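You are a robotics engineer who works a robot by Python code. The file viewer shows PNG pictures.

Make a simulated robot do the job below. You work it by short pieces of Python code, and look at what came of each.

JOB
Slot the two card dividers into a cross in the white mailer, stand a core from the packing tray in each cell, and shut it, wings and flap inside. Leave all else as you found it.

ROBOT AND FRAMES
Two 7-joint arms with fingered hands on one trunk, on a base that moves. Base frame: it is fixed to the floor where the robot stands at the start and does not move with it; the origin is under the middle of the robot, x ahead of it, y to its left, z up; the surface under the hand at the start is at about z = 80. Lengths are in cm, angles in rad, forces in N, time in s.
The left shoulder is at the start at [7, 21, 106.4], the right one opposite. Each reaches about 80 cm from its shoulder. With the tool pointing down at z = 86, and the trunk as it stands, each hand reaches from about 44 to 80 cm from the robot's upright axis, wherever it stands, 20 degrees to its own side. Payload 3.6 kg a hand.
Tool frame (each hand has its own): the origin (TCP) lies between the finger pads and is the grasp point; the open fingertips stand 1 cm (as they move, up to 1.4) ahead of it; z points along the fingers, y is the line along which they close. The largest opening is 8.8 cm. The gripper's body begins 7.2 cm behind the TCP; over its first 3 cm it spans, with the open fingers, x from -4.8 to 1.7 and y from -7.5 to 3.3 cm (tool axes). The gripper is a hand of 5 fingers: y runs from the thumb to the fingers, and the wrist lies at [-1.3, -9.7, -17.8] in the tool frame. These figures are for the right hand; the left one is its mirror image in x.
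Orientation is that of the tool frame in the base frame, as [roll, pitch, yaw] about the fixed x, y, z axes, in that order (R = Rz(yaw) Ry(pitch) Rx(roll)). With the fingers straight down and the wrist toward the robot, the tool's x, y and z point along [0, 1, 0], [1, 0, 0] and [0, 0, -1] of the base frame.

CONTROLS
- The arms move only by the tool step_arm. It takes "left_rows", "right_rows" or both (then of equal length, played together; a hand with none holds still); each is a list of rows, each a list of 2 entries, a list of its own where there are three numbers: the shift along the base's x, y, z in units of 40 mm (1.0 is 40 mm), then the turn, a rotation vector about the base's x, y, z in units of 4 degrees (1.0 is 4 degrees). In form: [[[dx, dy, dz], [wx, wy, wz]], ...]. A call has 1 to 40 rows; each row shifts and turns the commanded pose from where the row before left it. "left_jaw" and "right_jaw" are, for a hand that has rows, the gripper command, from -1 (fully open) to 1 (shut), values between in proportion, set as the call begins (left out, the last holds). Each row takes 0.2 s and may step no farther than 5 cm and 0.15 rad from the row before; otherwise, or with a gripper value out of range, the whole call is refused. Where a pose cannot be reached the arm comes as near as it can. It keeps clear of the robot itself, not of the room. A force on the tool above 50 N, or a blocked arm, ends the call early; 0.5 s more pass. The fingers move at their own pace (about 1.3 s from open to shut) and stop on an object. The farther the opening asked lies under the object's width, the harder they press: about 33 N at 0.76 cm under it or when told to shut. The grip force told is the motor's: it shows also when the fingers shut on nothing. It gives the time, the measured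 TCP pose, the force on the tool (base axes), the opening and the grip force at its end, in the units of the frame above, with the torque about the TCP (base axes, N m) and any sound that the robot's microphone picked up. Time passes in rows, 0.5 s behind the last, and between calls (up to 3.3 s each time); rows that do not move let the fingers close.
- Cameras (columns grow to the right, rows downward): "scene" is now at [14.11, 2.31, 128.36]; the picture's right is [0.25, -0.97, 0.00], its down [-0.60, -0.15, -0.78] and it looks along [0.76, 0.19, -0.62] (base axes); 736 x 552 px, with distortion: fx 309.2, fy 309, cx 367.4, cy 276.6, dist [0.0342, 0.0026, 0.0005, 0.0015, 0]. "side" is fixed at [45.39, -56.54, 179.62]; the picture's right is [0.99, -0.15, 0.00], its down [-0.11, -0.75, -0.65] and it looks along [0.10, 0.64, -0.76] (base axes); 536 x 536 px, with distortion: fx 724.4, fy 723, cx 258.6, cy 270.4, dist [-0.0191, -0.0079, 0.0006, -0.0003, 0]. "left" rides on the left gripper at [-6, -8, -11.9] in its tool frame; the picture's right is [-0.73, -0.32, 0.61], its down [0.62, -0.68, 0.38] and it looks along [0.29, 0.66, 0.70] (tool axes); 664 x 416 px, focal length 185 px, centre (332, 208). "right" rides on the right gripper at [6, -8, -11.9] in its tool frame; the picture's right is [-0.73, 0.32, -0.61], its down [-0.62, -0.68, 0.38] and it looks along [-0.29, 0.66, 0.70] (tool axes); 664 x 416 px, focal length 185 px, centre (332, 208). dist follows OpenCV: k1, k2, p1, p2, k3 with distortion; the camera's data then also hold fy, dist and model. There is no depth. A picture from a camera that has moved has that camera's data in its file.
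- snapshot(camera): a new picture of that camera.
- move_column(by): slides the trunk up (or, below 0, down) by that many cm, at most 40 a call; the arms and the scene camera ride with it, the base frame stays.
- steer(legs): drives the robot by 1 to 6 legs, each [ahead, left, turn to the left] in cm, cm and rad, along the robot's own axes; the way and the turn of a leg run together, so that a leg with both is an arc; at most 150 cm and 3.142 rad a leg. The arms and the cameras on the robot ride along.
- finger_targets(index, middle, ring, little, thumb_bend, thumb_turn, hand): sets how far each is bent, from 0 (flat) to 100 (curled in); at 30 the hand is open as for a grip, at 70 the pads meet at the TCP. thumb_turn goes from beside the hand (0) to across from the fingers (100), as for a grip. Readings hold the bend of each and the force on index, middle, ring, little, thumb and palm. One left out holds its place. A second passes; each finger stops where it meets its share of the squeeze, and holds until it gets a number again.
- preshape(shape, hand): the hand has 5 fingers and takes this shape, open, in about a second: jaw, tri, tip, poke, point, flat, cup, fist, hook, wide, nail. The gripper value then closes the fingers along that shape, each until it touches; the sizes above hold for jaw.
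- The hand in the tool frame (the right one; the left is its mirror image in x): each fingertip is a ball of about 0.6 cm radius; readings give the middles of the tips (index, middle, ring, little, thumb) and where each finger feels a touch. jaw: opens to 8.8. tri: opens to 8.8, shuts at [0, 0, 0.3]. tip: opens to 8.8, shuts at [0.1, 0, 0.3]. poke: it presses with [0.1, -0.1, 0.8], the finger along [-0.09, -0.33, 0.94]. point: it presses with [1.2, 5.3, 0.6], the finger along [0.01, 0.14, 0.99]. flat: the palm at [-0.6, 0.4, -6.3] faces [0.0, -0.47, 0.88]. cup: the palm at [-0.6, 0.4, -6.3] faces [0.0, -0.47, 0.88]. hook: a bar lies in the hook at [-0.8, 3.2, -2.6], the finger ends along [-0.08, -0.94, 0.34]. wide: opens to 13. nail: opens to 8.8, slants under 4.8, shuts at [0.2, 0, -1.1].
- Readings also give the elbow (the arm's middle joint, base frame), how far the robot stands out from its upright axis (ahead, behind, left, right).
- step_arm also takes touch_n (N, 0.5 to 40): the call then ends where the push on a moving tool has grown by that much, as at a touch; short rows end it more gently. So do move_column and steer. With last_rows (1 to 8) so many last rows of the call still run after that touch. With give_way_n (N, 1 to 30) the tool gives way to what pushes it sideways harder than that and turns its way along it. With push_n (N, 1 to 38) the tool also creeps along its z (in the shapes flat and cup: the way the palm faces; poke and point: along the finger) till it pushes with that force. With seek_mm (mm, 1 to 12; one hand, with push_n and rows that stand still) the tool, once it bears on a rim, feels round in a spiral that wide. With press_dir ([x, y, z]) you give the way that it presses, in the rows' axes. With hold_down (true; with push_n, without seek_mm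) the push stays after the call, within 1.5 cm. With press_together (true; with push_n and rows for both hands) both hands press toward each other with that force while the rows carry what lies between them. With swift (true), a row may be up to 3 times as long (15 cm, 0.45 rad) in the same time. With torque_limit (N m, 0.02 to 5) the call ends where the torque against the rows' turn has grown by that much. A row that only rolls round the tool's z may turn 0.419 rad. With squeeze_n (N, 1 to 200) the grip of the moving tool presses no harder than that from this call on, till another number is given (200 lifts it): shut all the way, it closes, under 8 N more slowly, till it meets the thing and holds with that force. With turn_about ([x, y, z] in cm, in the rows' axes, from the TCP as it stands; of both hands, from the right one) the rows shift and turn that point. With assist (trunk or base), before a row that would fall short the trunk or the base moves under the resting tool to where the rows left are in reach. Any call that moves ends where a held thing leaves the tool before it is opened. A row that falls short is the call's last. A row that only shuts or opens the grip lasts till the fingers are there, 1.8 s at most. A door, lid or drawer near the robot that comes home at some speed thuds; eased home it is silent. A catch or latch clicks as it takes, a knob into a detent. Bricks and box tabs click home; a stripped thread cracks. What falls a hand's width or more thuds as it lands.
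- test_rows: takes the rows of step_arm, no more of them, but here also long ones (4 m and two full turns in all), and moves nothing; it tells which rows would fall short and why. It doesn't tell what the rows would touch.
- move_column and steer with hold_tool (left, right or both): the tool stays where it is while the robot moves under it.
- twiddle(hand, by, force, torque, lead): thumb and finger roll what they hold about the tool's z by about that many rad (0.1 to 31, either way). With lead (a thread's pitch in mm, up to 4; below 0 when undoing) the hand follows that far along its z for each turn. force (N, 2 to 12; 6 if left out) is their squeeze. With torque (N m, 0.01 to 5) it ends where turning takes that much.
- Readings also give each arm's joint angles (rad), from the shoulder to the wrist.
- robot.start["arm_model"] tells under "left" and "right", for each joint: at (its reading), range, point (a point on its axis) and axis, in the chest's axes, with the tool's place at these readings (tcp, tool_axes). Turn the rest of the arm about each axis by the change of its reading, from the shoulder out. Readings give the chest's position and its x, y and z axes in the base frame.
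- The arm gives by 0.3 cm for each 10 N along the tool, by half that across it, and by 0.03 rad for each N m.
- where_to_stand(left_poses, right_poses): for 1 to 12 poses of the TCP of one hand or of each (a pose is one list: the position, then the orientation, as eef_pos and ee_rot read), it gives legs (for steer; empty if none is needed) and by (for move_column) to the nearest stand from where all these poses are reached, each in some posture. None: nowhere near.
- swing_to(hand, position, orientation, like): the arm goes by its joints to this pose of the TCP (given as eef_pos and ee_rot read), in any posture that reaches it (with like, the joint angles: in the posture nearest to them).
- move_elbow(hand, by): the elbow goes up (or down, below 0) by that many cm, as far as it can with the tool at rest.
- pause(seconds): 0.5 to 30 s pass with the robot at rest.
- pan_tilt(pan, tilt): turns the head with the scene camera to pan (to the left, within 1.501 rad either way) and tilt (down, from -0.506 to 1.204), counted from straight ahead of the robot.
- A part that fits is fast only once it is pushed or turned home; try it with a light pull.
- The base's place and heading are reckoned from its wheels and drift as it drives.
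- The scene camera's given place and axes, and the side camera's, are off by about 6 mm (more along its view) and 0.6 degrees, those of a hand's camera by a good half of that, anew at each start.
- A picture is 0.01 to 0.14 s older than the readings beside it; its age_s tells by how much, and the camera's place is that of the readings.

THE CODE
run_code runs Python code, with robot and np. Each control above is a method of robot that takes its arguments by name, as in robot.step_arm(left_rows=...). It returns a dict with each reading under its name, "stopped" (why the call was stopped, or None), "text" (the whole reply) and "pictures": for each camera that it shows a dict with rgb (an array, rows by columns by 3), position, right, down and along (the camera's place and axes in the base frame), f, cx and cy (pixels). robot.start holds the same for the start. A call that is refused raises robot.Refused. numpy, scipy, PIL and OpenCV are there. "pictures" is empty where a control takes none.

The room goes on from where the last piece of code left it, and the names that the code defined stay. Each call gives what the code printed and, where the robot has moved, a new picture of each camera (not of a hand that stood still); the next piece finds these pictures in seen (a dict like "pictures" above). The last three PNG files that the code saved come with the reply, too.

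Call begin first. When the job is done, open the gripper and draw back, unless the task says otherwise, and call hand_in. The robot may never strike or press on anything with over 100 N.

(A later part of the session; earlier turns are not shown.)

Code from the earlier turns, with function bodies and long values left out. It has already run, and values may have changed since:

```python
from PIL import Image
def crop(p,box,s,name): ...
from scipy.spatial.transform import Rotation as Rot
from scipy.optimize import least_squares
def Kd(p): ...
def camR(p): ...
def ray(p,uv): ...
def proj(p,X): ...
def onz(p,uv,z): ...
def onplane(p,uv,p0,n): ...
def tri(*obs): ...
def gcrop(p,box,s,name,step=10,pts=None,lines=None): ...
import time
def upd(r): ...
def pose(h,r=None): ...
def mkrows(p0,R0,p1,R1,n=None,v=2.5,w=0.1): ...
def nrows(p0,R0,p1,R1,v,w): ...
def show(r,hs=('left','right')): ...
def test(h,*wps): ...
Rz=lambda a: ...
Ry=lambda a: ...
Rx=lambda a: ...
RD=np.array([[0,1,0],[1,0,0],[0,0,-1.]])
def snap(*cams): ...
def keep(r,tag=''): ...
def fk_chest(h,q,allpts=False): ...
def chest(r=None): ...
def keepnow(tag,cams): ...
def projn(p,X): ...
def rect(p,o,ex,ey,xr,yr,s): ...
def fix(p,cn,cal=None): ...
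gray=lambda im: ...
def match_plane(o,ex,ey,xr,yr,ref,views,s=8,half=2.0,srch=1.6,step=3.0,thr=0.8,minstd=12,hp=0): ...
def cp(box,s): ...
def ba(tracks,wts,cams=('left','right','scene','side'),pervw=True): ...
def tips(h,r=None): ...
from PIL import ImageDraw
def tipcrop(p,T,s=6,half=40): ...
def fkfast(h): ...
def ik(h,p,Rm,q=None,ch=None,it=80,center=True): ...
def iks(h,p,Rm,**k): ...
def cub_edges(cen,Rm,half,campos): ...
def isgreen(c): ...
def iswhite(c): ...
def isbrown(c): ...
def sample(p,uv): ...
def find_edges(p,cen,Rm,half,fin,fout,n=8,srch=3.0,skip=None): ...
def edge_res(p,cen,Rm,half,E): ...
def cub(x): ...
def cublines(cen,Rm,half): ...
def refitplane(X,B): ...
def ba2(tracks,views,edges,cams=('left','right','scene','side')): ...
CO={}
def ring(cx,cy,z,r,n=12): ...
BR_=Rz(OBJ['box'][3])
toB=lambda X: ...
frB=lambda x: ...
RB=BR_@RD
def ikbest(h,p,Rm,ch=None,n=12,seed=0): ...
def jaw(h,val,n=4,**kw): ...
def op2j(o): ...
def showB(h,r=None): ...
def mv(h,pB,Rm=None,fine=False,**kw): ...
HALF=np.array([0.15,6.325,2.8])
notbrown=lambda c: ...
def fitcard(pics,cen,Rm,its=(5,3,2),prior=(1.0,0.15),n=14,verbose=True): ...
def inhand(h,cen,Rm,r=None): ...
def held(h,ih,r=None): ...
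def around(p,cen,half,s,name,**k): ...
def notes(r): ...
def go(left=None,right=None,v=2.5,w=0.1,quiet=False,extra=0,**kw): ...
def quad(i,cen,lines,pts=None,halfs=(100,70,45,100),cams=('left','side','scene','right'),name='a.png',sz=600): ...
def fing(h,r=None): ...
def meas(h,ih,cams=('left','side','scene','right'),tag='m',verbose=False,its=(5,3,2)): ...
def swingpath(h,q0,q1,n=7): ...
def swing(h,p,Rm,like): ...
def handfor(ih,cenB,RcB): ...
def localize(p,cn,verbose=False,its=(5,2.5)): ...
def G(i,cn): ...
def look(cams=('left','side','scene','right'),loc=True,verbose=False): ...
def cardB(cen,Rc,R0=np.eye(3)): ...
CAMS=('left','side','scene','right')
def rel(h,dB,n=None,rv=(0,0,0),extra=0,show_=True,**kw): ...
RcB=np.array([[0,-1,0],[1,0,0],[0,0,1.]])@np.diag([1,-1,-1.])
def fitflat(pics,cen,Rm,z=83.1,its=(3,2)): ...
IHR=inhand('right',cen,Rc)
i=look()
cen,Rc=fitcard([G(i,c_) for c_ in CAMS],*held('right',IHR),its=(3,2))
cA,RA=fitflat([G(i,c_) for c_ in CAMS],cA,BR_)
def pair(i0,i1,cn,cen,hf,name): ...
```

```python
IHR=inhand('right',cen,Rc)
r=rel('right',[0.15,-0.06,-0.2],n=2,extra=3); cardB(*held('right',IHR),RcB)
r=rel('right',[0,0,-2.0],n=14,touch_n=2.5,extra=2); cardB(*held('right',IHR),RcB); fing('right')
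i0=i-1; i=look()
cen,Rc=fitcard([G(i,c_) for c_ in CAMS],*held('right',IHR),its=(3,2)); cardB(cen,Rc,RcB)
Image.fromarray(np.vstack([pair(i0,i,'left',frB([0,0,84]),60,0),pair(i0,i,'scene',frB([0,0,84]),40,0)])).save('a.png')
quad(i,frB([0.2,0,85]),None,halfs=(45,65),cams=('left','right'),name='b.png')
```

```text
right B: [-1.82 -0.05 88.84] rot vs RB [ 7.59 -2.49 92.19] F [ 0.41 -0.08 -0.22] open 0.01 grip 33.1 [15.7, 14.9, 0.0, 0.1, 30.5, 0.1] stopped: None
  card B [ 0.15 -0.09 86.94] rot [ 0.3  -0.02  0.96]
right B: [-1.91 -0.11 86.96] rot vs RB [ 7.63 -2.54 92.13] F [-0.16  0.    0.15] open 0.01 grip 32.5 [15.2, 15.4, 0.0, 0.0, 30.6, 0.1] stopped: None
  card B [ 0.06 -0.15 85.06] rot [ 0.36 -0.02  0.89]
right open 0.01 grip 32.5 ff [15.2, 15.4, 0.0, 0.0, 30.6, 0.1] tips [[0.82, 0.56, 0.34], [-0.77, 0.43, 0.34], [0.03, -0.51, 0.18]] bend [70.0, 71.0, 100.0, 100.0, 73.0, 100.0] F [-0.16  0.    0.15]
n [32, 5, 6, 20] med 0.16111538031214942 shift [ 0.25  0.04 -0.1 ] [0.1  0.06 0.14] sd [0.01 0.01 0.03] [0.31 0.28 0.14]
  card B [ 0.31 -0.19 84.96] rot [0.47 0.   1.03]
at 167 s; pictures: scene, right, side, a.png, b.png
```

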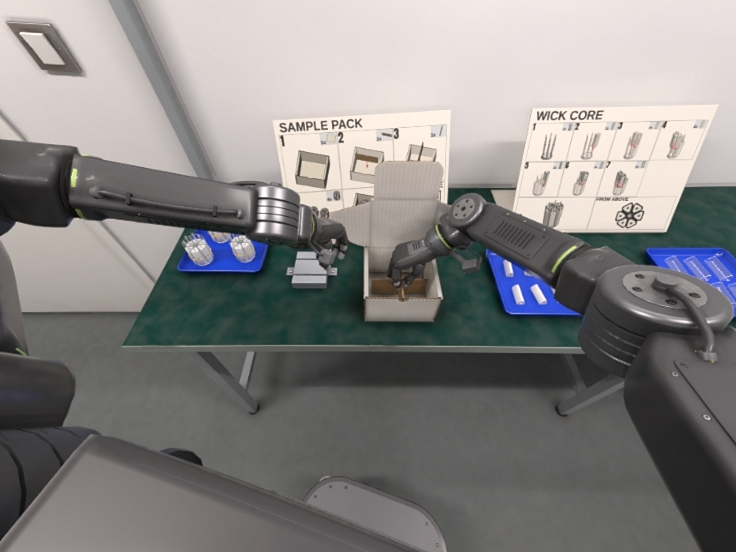

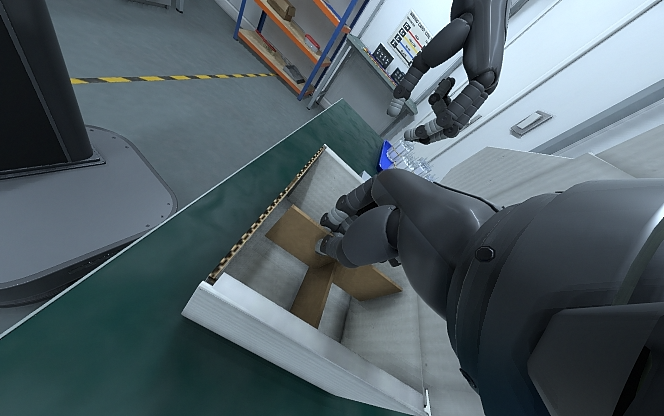

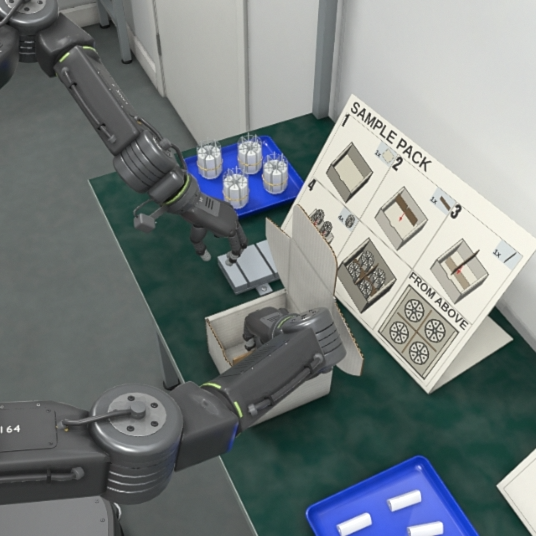

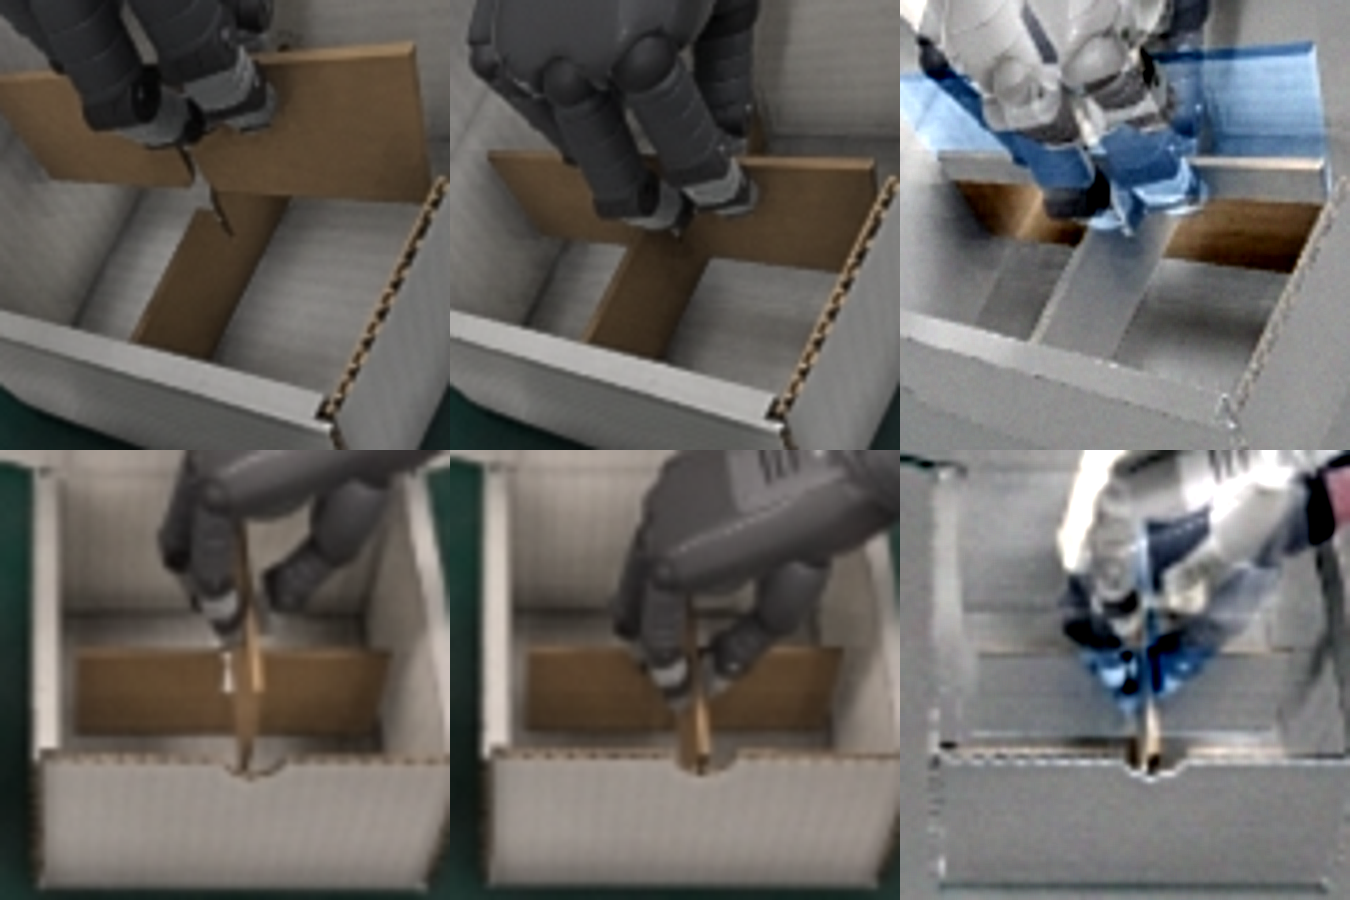

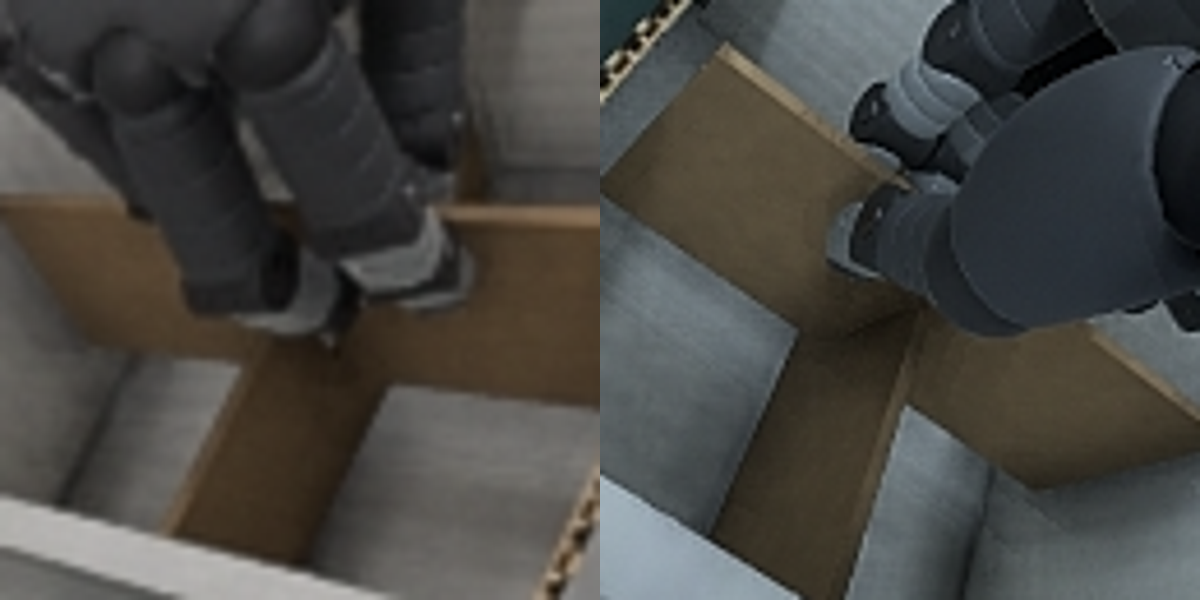

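```python
IHR=inhand('right',cen,Rc)
r=rel('right',[-0.03,0.15,-1.2],n=8,touch_n=3,extra=1); cardB(*held('right',IHR),RcB)
if not r['stopped']: r=rel('right',[0,0,-1.1],n=12,touch_n=4)
r=upd(robot.pause(seconds=0.8)); cardB(*held('right',IHR),RcB); fing('right')
i=look()
cen,Rc=fitcard([G(i,c_) for c_ in CAMS],*held('right',IHR),its=(3,2)); cardB(cen,Rc,RcB)
quad(i,frB([0.2,0,85]),None,halfs=(55,85),cams=('left','right'),name='b.png')
```

```text
right B: [-1.79  0.09 85.74] rot vs RB [ 7.72 -2.44 92.18] F [-0.52 -0.68  0.4 ] open 0.01 grip 33.3 [15.2, 15.5, 0.0, 0.0, 30.6, 0.0] stopped: None
  card B [ 0.42  0.01 83.73] rot [0.46 0.12 1.09]
right B: [-1.92  0.06 84.88] rot vs RB [ 7.72 -2.44 92.18] F [0.68 0.53 1.3 ] open 0.01 grip 32.9 [15.3, 15.7, 0.0, 0.0, 30.8, 0.1] stopped: stopped in row 12 (right hand): the force on the tool changed by as much as was asked; the commanded pose now lies on the row's line, as far along as the tool got
    ["stopped in row 12 (right hand): the force on the tool changed by as much as was asked; the commanded pose now lies on the row's line, as far along as the tool got"]
  card B [ 0.3  -0.01 82.88] rot [0.41 0.   1.21]
right open 0.01 grip 32.7 ff [15.3, 15.6, 0.1, 0.1, 30.8, 0.0] tips [[0.82, 0.56, 0.34], [-0.77, 0.43, 0.34], [0.03, -0.51, 0.18]] bend [70.0, 71.0, 100.0, 100.0, 73.0, 100.0] F [0.35 0.16 0.91]
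n [21, 4, 12] med 0.14043945891960405 shift [ 0.05 -0.02 -0.03] [ 0.54  0.09 -0.17] sd [0.02 0.02 0.04] [0.48 0.44 0.29]
  card B [ 0.34 -0.04 82.85] rot [ 0.96 -0.07  1.04]
at 173 s; pictures: scene, right, side, b.png
```

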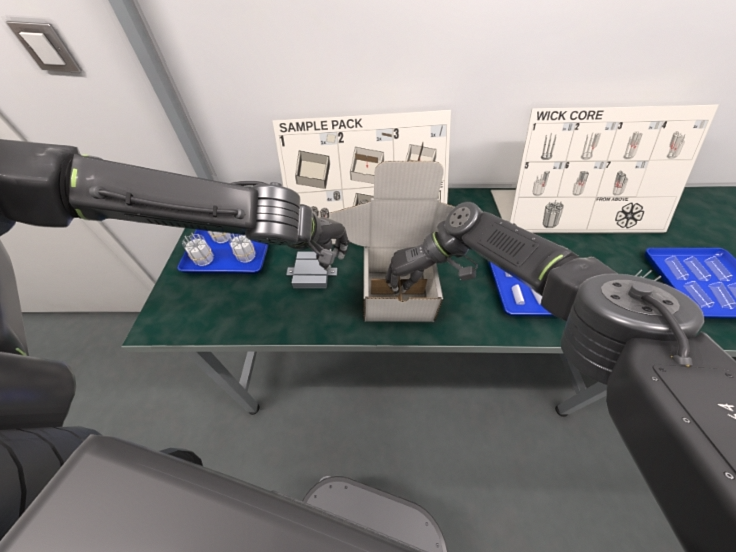

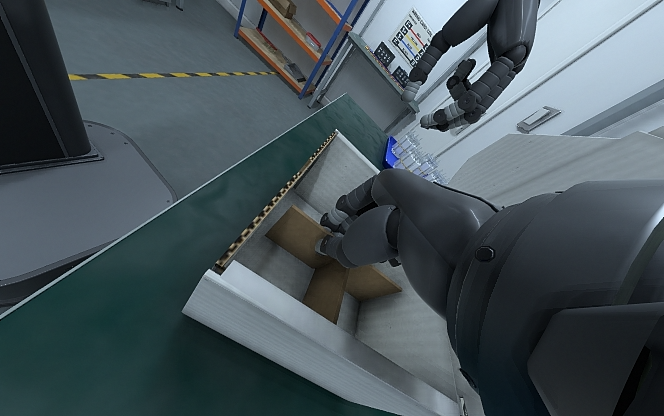

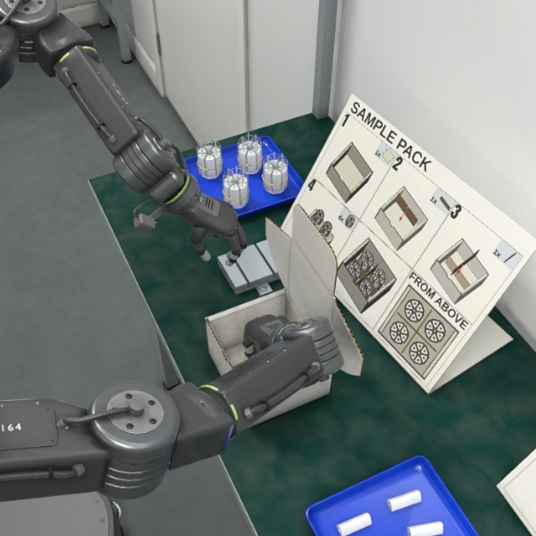

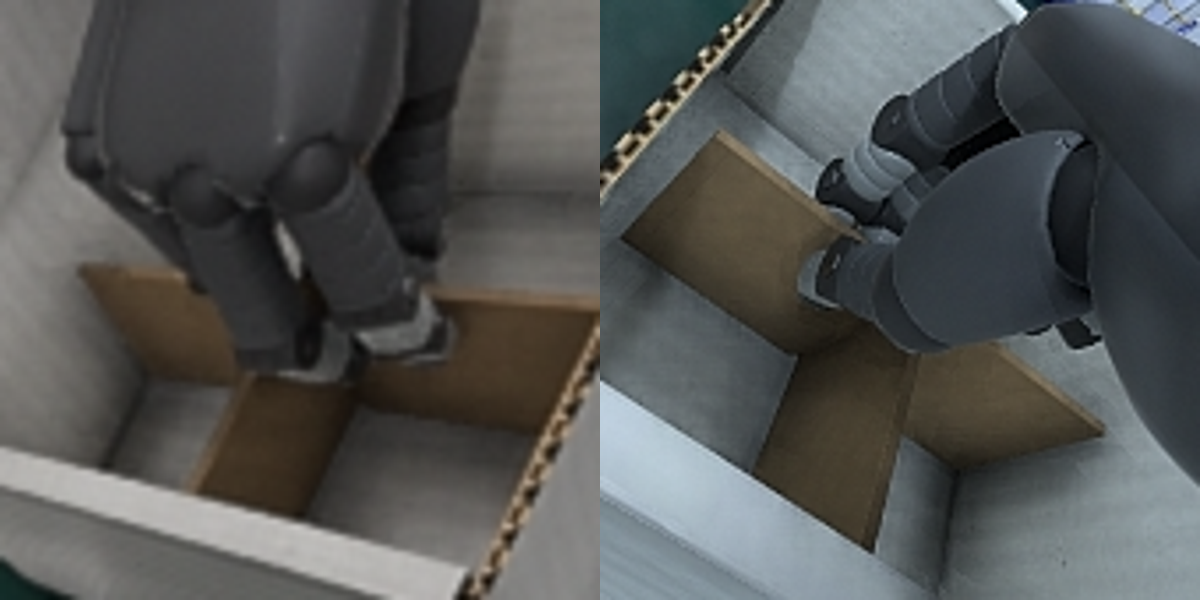

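```python
r=jaw('right',op2j(1.8),n=5); fing('right')
r=rel('right',[-0.1,0,3],n=6); r=rel('right',[-1.5,0,10],n=7)
r=mv('right',[-5,-14,98],BR_@Rz(50)@RD,extra=3); print(r['right_joint angles'])
i=look(verbose=True)
pics=[G(i,c_) for c_ in CAMS]
cB,RBc=fitcard(pics,cen,Rc,its=(3,2)); cardB(cB,RBc,RcB)
cA,RA=fitcard(pics,frB([0.25,-0.05,83]),BR_,its=(3,2)); cardB(cA,RA)
quad(i,frB([0.2,0,85]),None,halfs=(85,70,45,85))
quad(i,frB([0.2,0,85]),cublines(cB,RBc,HALF)+cublines(cA,RA,HALF),halfs=(85,70,45,85),name='b.png')
```

```text
right open 1.87 grip 0.0 ff [0.1, 0.1, 0.0, 0.0, 0.1, 0.0] tips [[0.82, 1.56, 0.28], [-0.74, 1.55, 0.27], [-0.02, -1.6, 0.16]] bend [62.0, 62.0, 95.0, 96.0, 61.0, 100.0] F [-0.02 -0.02  0.31]
right B: [-1.97  0.3  87.97] rot vs RB [ 7.59 -2.48 92.3 ] F [-0.81 -0.28  0.2 ] open 1.87 grip 0.0 [0.0, 0.0, 0.1, 0.0, 0.0, 0.0] stopped: None
right B: [-3.64  0.21 97.86] rot vs RB [ 7.59 -2.48 92.3 ] F [ 0.11 -0.34 -0.2 ] open 1.87 grip 0.0 [0.0, 0.1, 0.1, 0.0, 0.0, 0.0] stopped: None
right B: [ -4.89 -14.21  98.01] rot vs RB [-0.04  0.09 49.97] F [-0.06 -0.11 -0.07] open 1.87 grip 0.0 [0.0, 0.0, 0.0, 0.0, 0.0, 0.0] stopped: None
[1.827, 0.625, -2.087, 1.621, 2.047, -0.59, -0.438]
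   loc left 65 [ 0.06 -0.1   0.1 ] [-0.06  0.24  0.07] med 0.12192282370095632
   loc side 46 [-0.   -0.01 -0.  ] [ 0.01 -0.    0.  ] med 0.0857062032460673
   loc scene 57 [0.01 0.   0.01] [-0.01  0.01  0.05] med 0.22851834306240754
   loc right 50 [-0.    0.06 -0.15] [-0.04 -0.09 -0.02] med 0.04564525494357417
n [26, 16, 22, 17] med 0.4280131623019721 shift [0.01 0.1  0.08] [ 2.52 -0.31  1.72] sd [0.02 0.02 0.04] [0.49 0.45 0.17]
  card B [ 0.38  0.05 82.93] rot [ 3.28 -1.1   2.77]
n [27, 20, 49, 23] med 0.13542524000431005 shift [ 0.01  0.05 -0.02] [-0.53  0.6   0.72] sd [0.01 0.02 0.04] [0.36 0.31 0.13]
  card B [ 0.28 -0.01 82.98] rot [-0.34  0.72  0.72]
at 182 s; pictures: scene, right, side, a.png, b.png
```

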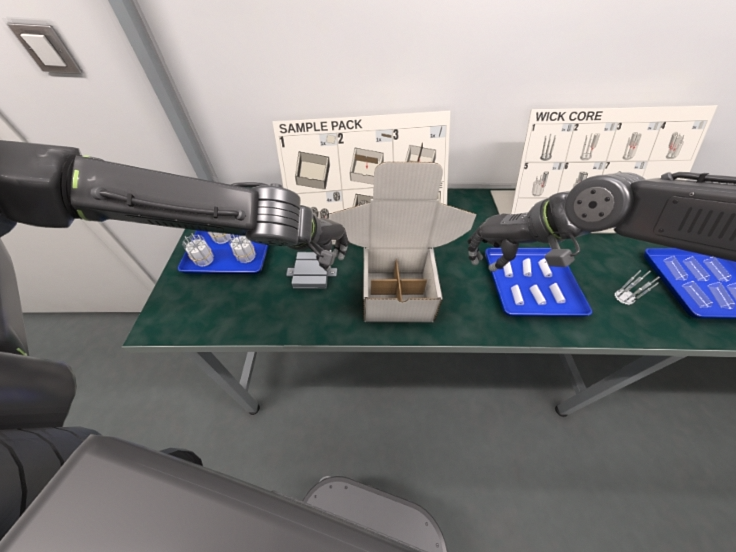

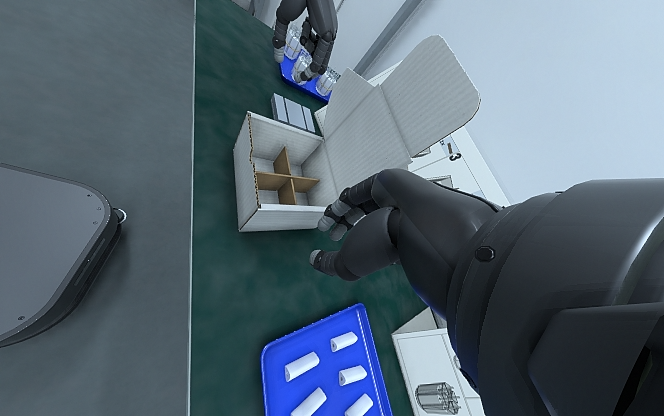

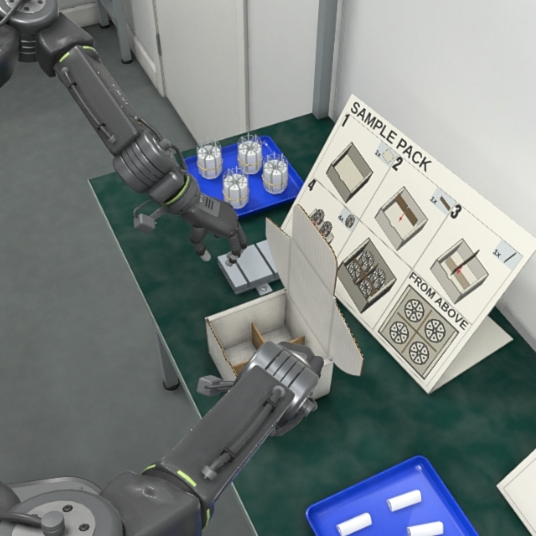

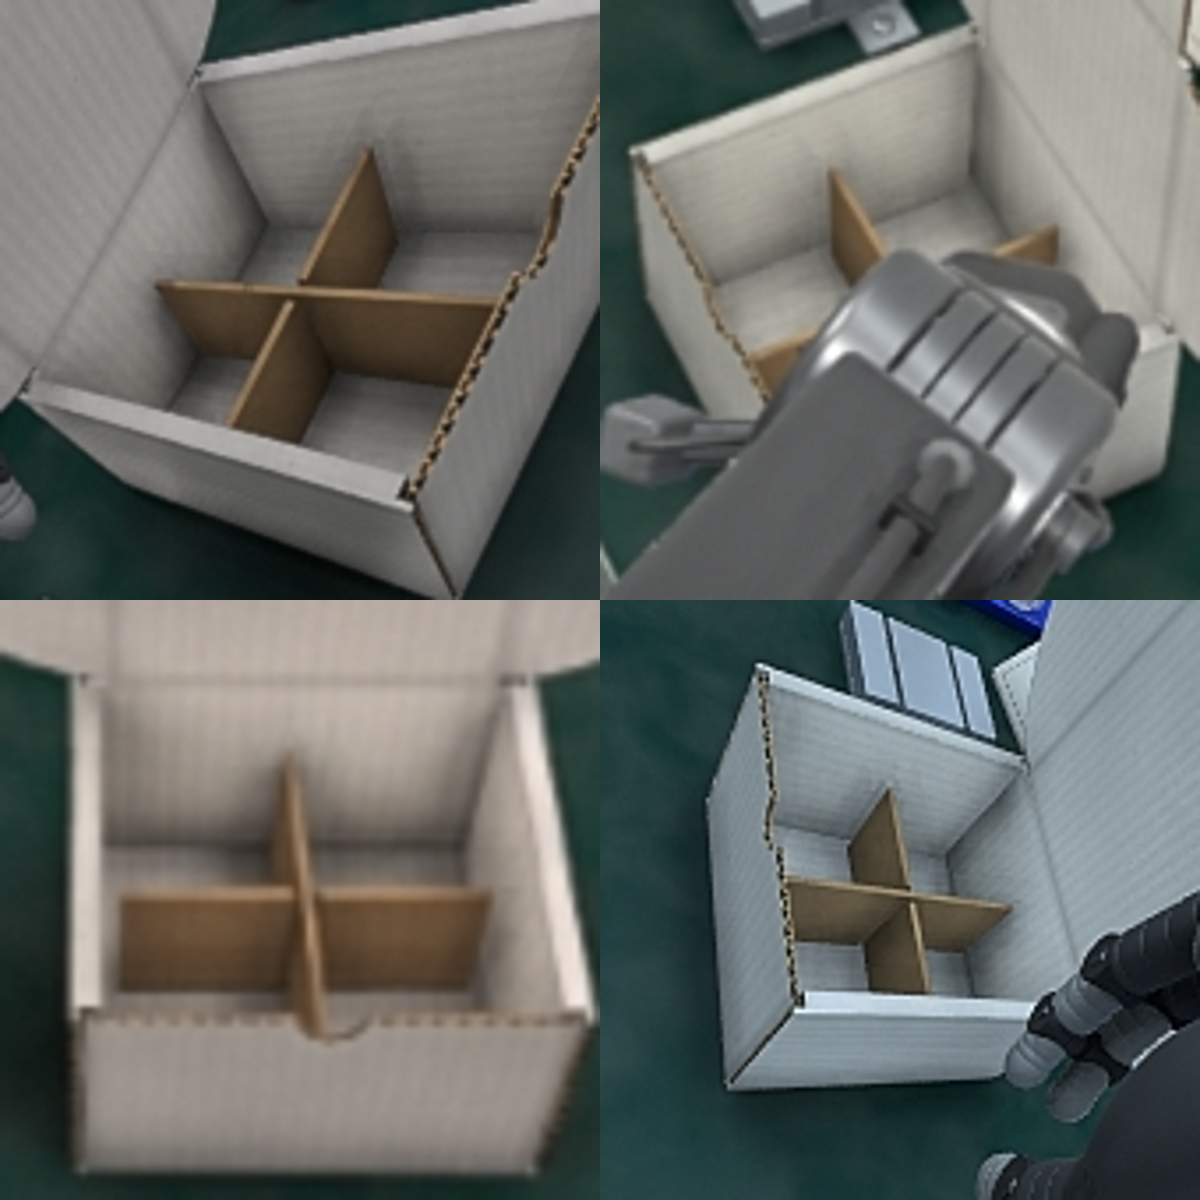

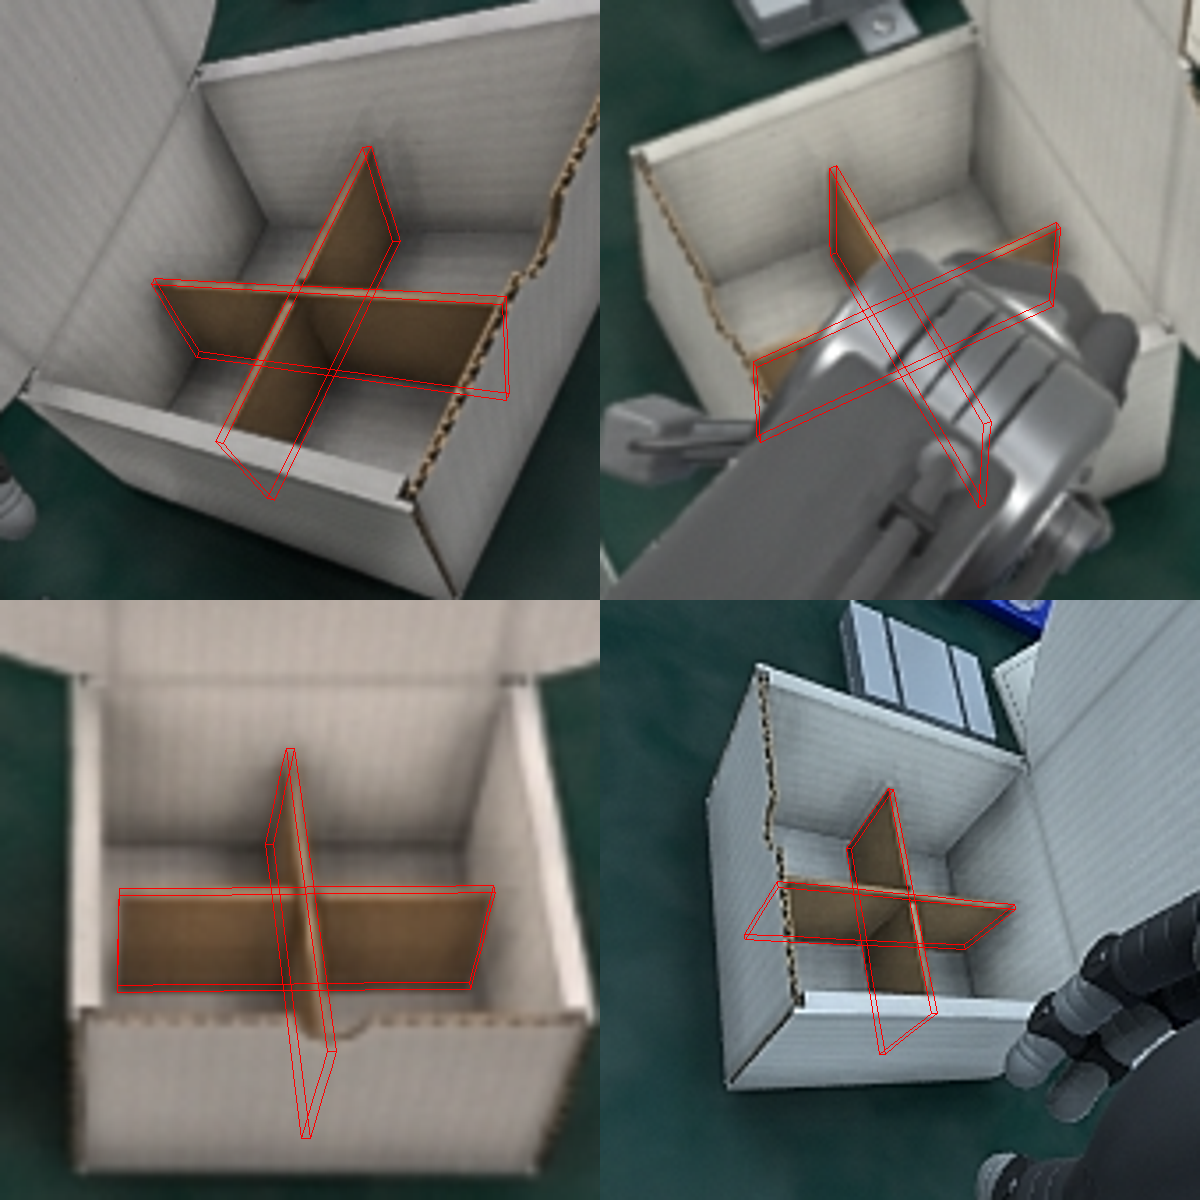

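```python
r=go(left=(frB([-8,14,104]),RB),right=(frB([-4,-9,102]),BR_@Rx(40)@Rz(30)@RD),extra=3); print(r['left_joint angles'],r['right_joint angles'])
ims=[]
def gridrect(p,o,e1,e2,xr,yr,s):
    im=Image.fromarray(rect(p,o,e1,e2,xr,yr,s)); d=ImageDraw.Draw(im)
    for x in range(int(np.ceil(xr[0])),int(xr[1])+1):
        for y in range(int(np.ceil(yr[0])),int(yr[1])+1):
            X,Y=(x-xr[0])*s,(yr[1]-y)*s; d.ellipse([X-1,Y-1,X+1,Y+1],fill=(255,0,0) if (x%5 and y%5) else (255,255,0))
        d.text(((x-xr[0])*s-4,0),str(x),fill=(255,0,0))
    for y in range(int(np.ceil(yr[0])),int(yr[1])+1): d.text((0,(yr[1]-y)*s-5),str(y),fill=(255,0,0))
    return np.array(im)
for o_ in (4.8,6.0):
    r=jaw('left',op2j(o_),n=5); fing('left'); i=look(('right','left'),loc=False); p,Rm=pose('left')
    print('cam in tool',Rm.T@(G(i,'right')['position']-p))
    ims.append(gridrect(G(i,'right'),p-0.5*Rm[:,0],Rm[:,1],-Rm[:,2],(-10,8),(-2,16),36))
Image.fromarray(np.hstack(ims)).save('a.png')
```

```text
left B: [ -8.07  13.93 103.96] rot vs RB [ 0.29 -0.09 -0.16] F [-0.33  0.11  0.18] open 2.45 grip 0.0 [0.0, 0.0, 0.0, 0.0, 0.0, 0.1] stopped: None
right B: [ -3.79  -8.85 102.08] rot vs RB [ 39.03 -10.29  28.73] F [0.08 0.28 0.1 ] open 1.87 grip 0.0 [0.0, 0.0, 0.1, 0.1, 0.0, 0.0] stopped: None
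[2.14, 0.888, -2.143, 2.396, 1.072, -1.374, 1.845] [1.492, 0.763, -1.726, 1.637, 2.431, -0.414, -0.391]
left open 4.72 grip 0.0 ff [0.1, 0.1, 0.0, 0.1, 0.1, 0.1] tips [[-0.68, 3.05, 0.35], [0.67, 3.02, 0.27], [0.08, -3.07, 0.21]] bend [48.0, 48.0, 95.0, 96.0, 50.0, 100.0] F [-0.25 -0.06  0.01]
cam in tool [-29.93  -5.78  -8.23]
left open 5.78 grip 0.1 ff [0.0, 0.0, 0.1, 0.1, 0.1, 0.0] tips [[-0.7, 3.59, 0.34], [0.66, 3.64, 0.31], [0.0, -3.76, 0.25]] bend [43.0, 43.0, 95.0, 96.0, 45.0, 99.0] F [-0.31  0.18 -0.06]
cam in tool [-29.93  -5.78  -8.22]
at 188 s; pictures: scene, right, left, side, a.png
```

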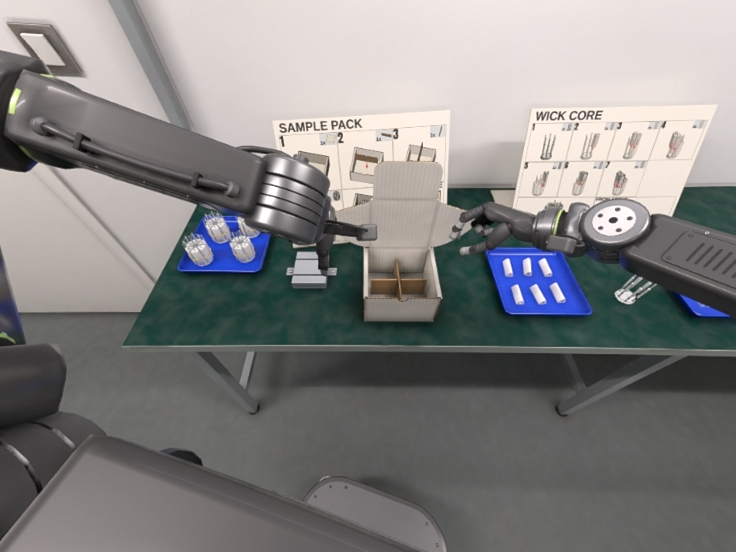

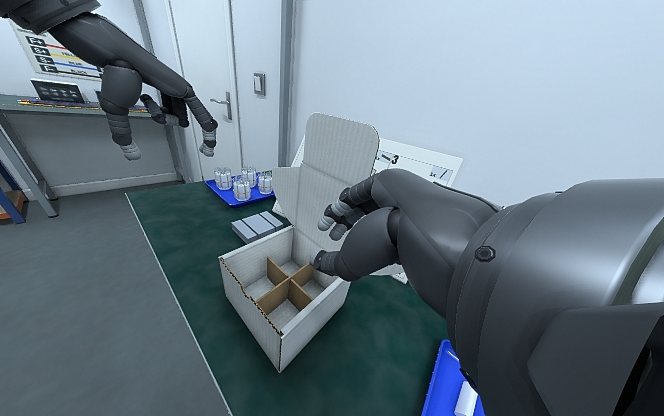

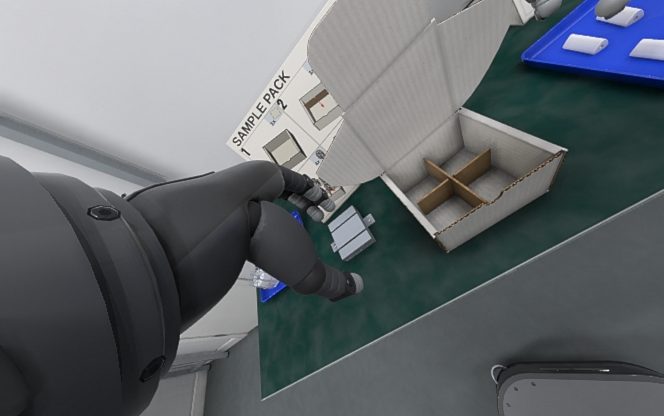

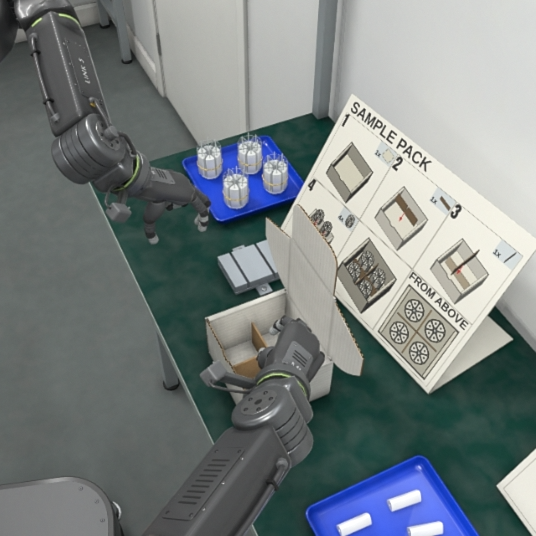

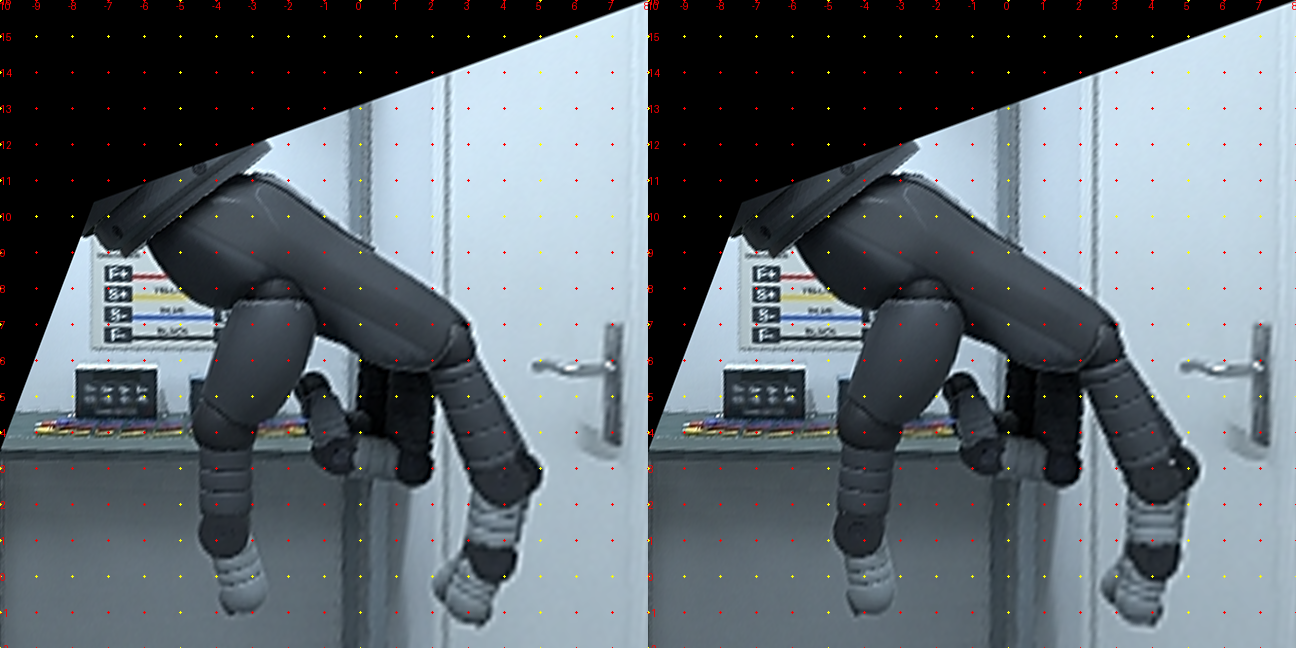

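```python
r=upd(robot.preshape(shape='tip',hand='left'))
r=go(left=(frB([-8,12,101]),RB),extra=2)
r=jaw('left',op2j(4.8),n=5); print(r['left_fingertips'],r['left_bend']); i=look(('right','left'),loc=False); p,Rm=pose('left')
ims=[gridrect(G(i,'right'),p,Rm[:,1],-Rm[:,2],(-10,8),(-2,16),36)]
r=go(left=(frB([-8,10,101]),BR_@Rz(-80)@RD),extra=3); i=look(('right','left'),loc=False); p,Rm=pose('left'); print('cam in tool',Rm.T@(G(i,'right')['position']-p))
ims.append(gridrect(G(i,'right'),p+2*Rm[:,1],Rm[:,0],-Rm[:,2],(-9,9),(-2,16),36))
Image.fromarray(np.hstack(ims)).save('a.png')
for dz in (0,8):
    c0,Rc_=chest(); ch=(c0+[0,0,dz],Rc_); print('trunk',ch[0][2])
    for cell in ([3.1,2.9],[3.1,-2.9],[-2.8,-2.9]): ikbest('left',frB(cell+[86.7]),BR_@Rz(47)@RD,ch=ch)
```

```text
left B: [ -7.97  12.07 100.84] rot vs RB [-0.06  0.03 -0.16] F [ 0.4  -0.34 -0.88] open 8.28 grip 0.2 [0.0, 0.0, 0.0, 0.1, 0.0, 0.1] stopped: None
[[-0.04, 3.02, 0.27], [0.77, -0.32, -3.91], [2.02, -0.62, -4.66], [2.99, -0.68, -5.19], [0.01, -3.09, 0.19]] [48.0, 93.0, 95.0, 96.0, 48.0, 100.0]
left B: [ -7.98   9.75 101.29] rot vs RB [ -0.01  -0.2  -79.86] F [-0.02  0.38 -0.21] open 4.84 grip 0.1 [0.0, 0.1, 0.0, 0.0, 0.1, 0.1] stopped: None
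cam in tool [-10.4   24.34 -10.7 ]
trunk 120.34
left [57.76 10.91 86.7 ]
    m 0.10 [ 1.69  0.08 -2.35  1.3  -1.72  1.31 -0.74] elbow [-12.87  18.51 122.03] wrist [ -4.43  -3.33 104.49]
    m 0.10 [ 1.69  0.08 -2.34  1.3   1.41 -1.32  2.4 ] elbow [-12.84  18.61 121.94] wrist [ -4.43  -3.32 104.49]
left [59.43  5.36 86.7 ]
    m 0.06 [ 1.62 -0.09 -2.32  1.04 -1.66  1.36 -0.84] elbow [-14.71  13.58 119.81] wrist [ -4.43  -9.13 104.49]
    m 0.05 [ 1.62 -0.09 -2.31  1.04  1.48 -1.36  2.31] elbow [-14.68  13.64 119.75] wrist [ -4.43  -9.12 104.49]
left [53.78  3.66 86.7 ]
    m 0.07 [ 1.72 -0.11 -2.37  1.32 -1.6   1.34 -0.61] elbow [-14.97  13.26 122.75] wrist [-10.33  -9.13 104.49]
    m 0.07 [ 1.72 -0.1  -2.37  1.32  1.53 -1.35  2.53] elbow [-14.93  13.31 122.7 ] wrist [-10.33  -9.12 104.49]
trunk 128.34
left [57.76 10.91 86.7 ]
    m 0.12 [ 1.44  0.06 -2.28  1.09 -1.9   1.3  -0.76] elbow [-13.62  17.86 122.46] wrist [ -4.43  -3.33 104.49]
    m 0.11 [ 1.43  0.06 -2.26  1.09  1.23 -1.31  2.38] elbow [-13.6   18.05 122.25] wrist [ -4.43  -3.32 104.49]
left [59.43  5.36 86.7 ]
    m 0.08 [ 1.34 -0.13 -2.21  0.77 -1.87  1.34 -0.9 ] elbow [-16.54  12.68 119.79] wrist [ -4.43  -9.13 104.49]
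    m 0.07 [ 1.33 -0.12 -2.19  0.77  1.25 -1.34  2.24] elbow [-16.52  12.79 119.65] wrist [ -4.43  -9.12 104.49]
left [53.78  3.66 86.7 ]
    m 0.06 [ 1.45 -0.11 -2.32  1.11 -1.8   1.35 -0.63] elbow [-15.52  13.06 122.85] wrist [-10.33  -9.13 104.49]
    m 0.06 [ 1.45 -0.11 -2.31  1.11  1.33 -1.36  2.51] elbow [-15.48  13.2  122.69] wrist [-10.33  -9.12 104.49]
at 195 s; pictures: scene, left, side, a.png
```

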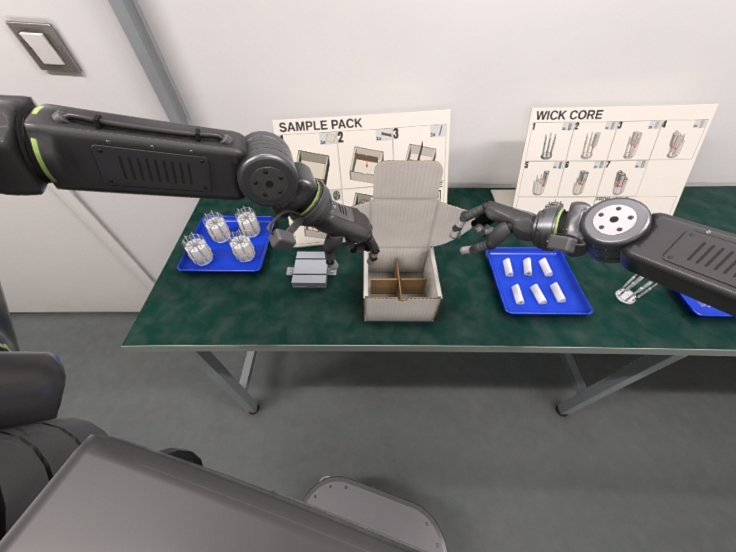

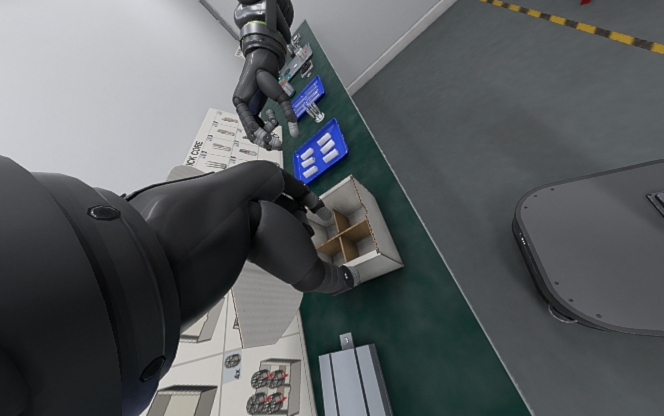

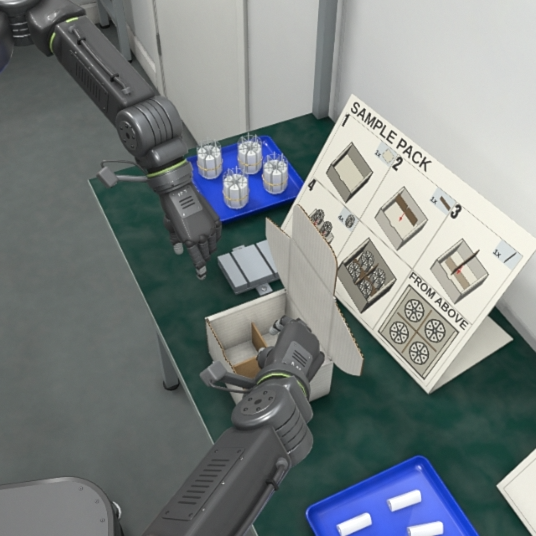

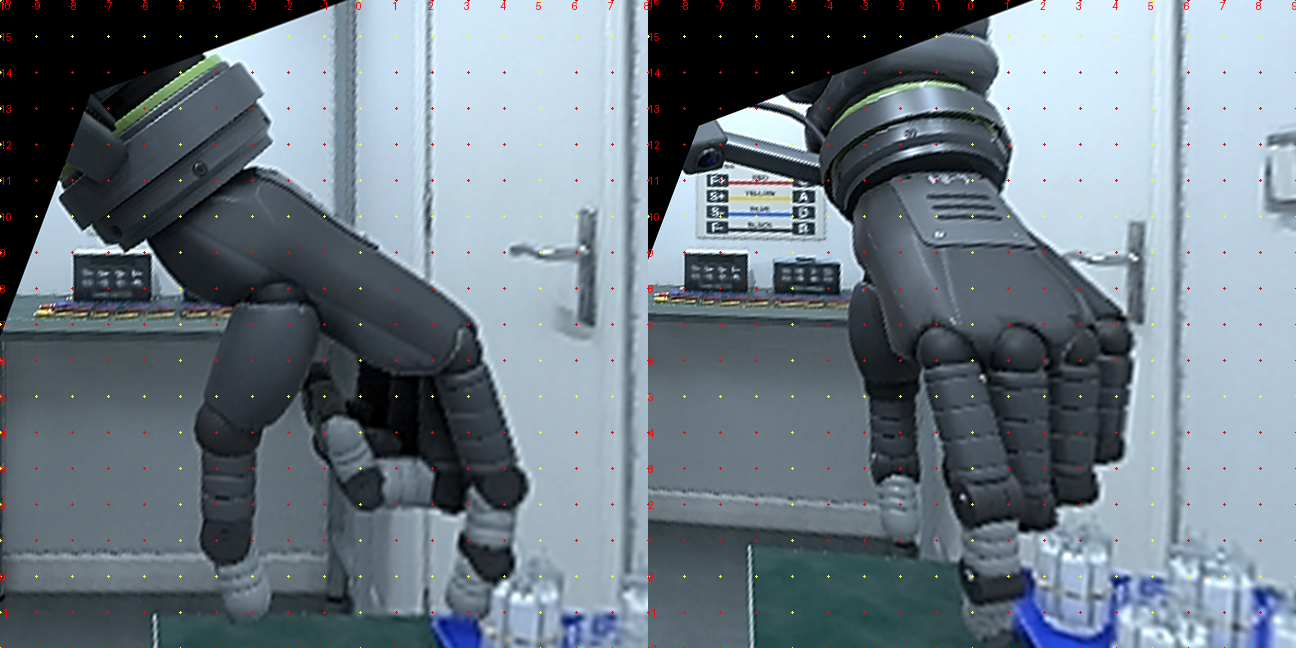

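```python
cells=[[3.1,2.85],[3.1,-2.85],[-2.6,-2.85]]
coresB={k:toB(CO[k][0])[:2] for k in CO}
res_=[]
t0=time.time()
for (bu,bv) in [(-55.35,9.08),(-50,9),(-50,0),(-50,-8),(-45,0),(-45,-8),(-55,0)]:
  for hd in (-16.7,0,20):
    for zc in (120,130):
        ch=(frB([bu,bv,zc]),BR_@Rz(hd)); mp=[];q=[1.6,0.1,-2.3,1.3,1.3,-1.2,2.3]
        for c_ in (cells[1],cells[2]):
            for z in (86.7,98):
                s=ik('left',frB(c_+[z]),BR_@Rz(48)@RD,q=q,ch=ch,it=45); mp.append(s['m'] if s['ep']<0.1 and s['ea']<0.01 else -s['ep']/10-s['ea'])
        mk=[]
        for k in('BL','FL'):
            s=ik('left',frB(list(coresB[k])+[86.8]),BR_@Rz(30)@RD,q=[1.3,1,-1.8,1.2,0.7,-0.8,1.3],ch=ch,it=45); mk.append(s['m'] if s['ep']<0.1 and s['ea']<0.01 else -s['ep']/10-s['ea'])
        res_.append((min(min(mp),min(mk)),bu,bv,hd,zc,np.round(mp,2),np.round(mk,2)))
for x in sorted(res_,key=lambda x:-x[0])[:12]: print(x)
print([x for x in res_ if x[1]==-55.35][:2],time.time()-t0)
```

```text
(np.float64(0.10393558623979726), -45, -8, 0, 120, array([0.12, 0.18, 0.1 , 0.21]), array([0.66, 0.79]))
(np.float64(0.09635191786952291), -50, 0, -16.7, 120, array([0.1 , 0.11, 0.1 , 0.13]), array([0.73, 0.75]))
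(np.float64(0.08921246280533612), -45, 0, 0, 120, array([0.09, 0.13, 0.09, 0.16]), array([0.65, 0.64]))
(np.float64(0.08728706861915647), -55, 0, -16.7, 120, array([0.1 , 0.09, 0.1 , 0.11]), array([0.46, 0.76]))
(np.float64(0.08317180845615013), -50, 0, 0, 120, array([0.08, 0.1 , 0.09, 0.13]), array([0.54, 0.67]))
(np.float64(0.05700626173640444), -50, 9, -16.7, 120, array([0.06, 0.06, 0.07, 0.09]), array([0.56, 0.55]))
(np.float64(0.0494648812073164), -50, 0, -16.7, 130, array([0.09, 0.1 , 0.05, 0.1 ]), array([0.59, 0.82]))
(np.float64(0.0453756800377727), -50, -8, -16.7, 120, array([0.08, 0.09, 0.05, 0.08]), array([0.53, 0.84]))
(np.float64(0.043406889618694544), -55.35, 9.08, -16.7, 130, array([0.08, 0.04, 0.05, 0.06]), array([0.18, 0.8 ]))
(np.float64(0.0378094423638089), -50, 9, -16.7, 130, array([0.05, 0.06, 0.04, 0.08]), array([0.78, 0.74]))
(np.float64(0.025047993208668018), -45, 0, -16.7, 120, array([0.1 , 0.13, 0.03, 0.15]), array([0.71, 0.76]))
(np.float64(0.022176017858847263), -55.35, 9.08, -16.7, 120, array([0.05, 0.02, 0.06, 0.06]), array([0.63, 0.58]))
[(np.float64(0.022176017858847263), -55.35, 9.08, -16.7, 120, array([0.05, 0.02, 0.06, 0.06]), array([0.63, 0.58])), (np.float64(0.043406889618694544), -55.35, 9.08, -16.7, 130, array([0.08, 0.04, 0.05, 0.06]), array([0.18, 0.8 ]))] 8.625209093093872
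at 195 s; pictures: none, as the robot has not moved
```

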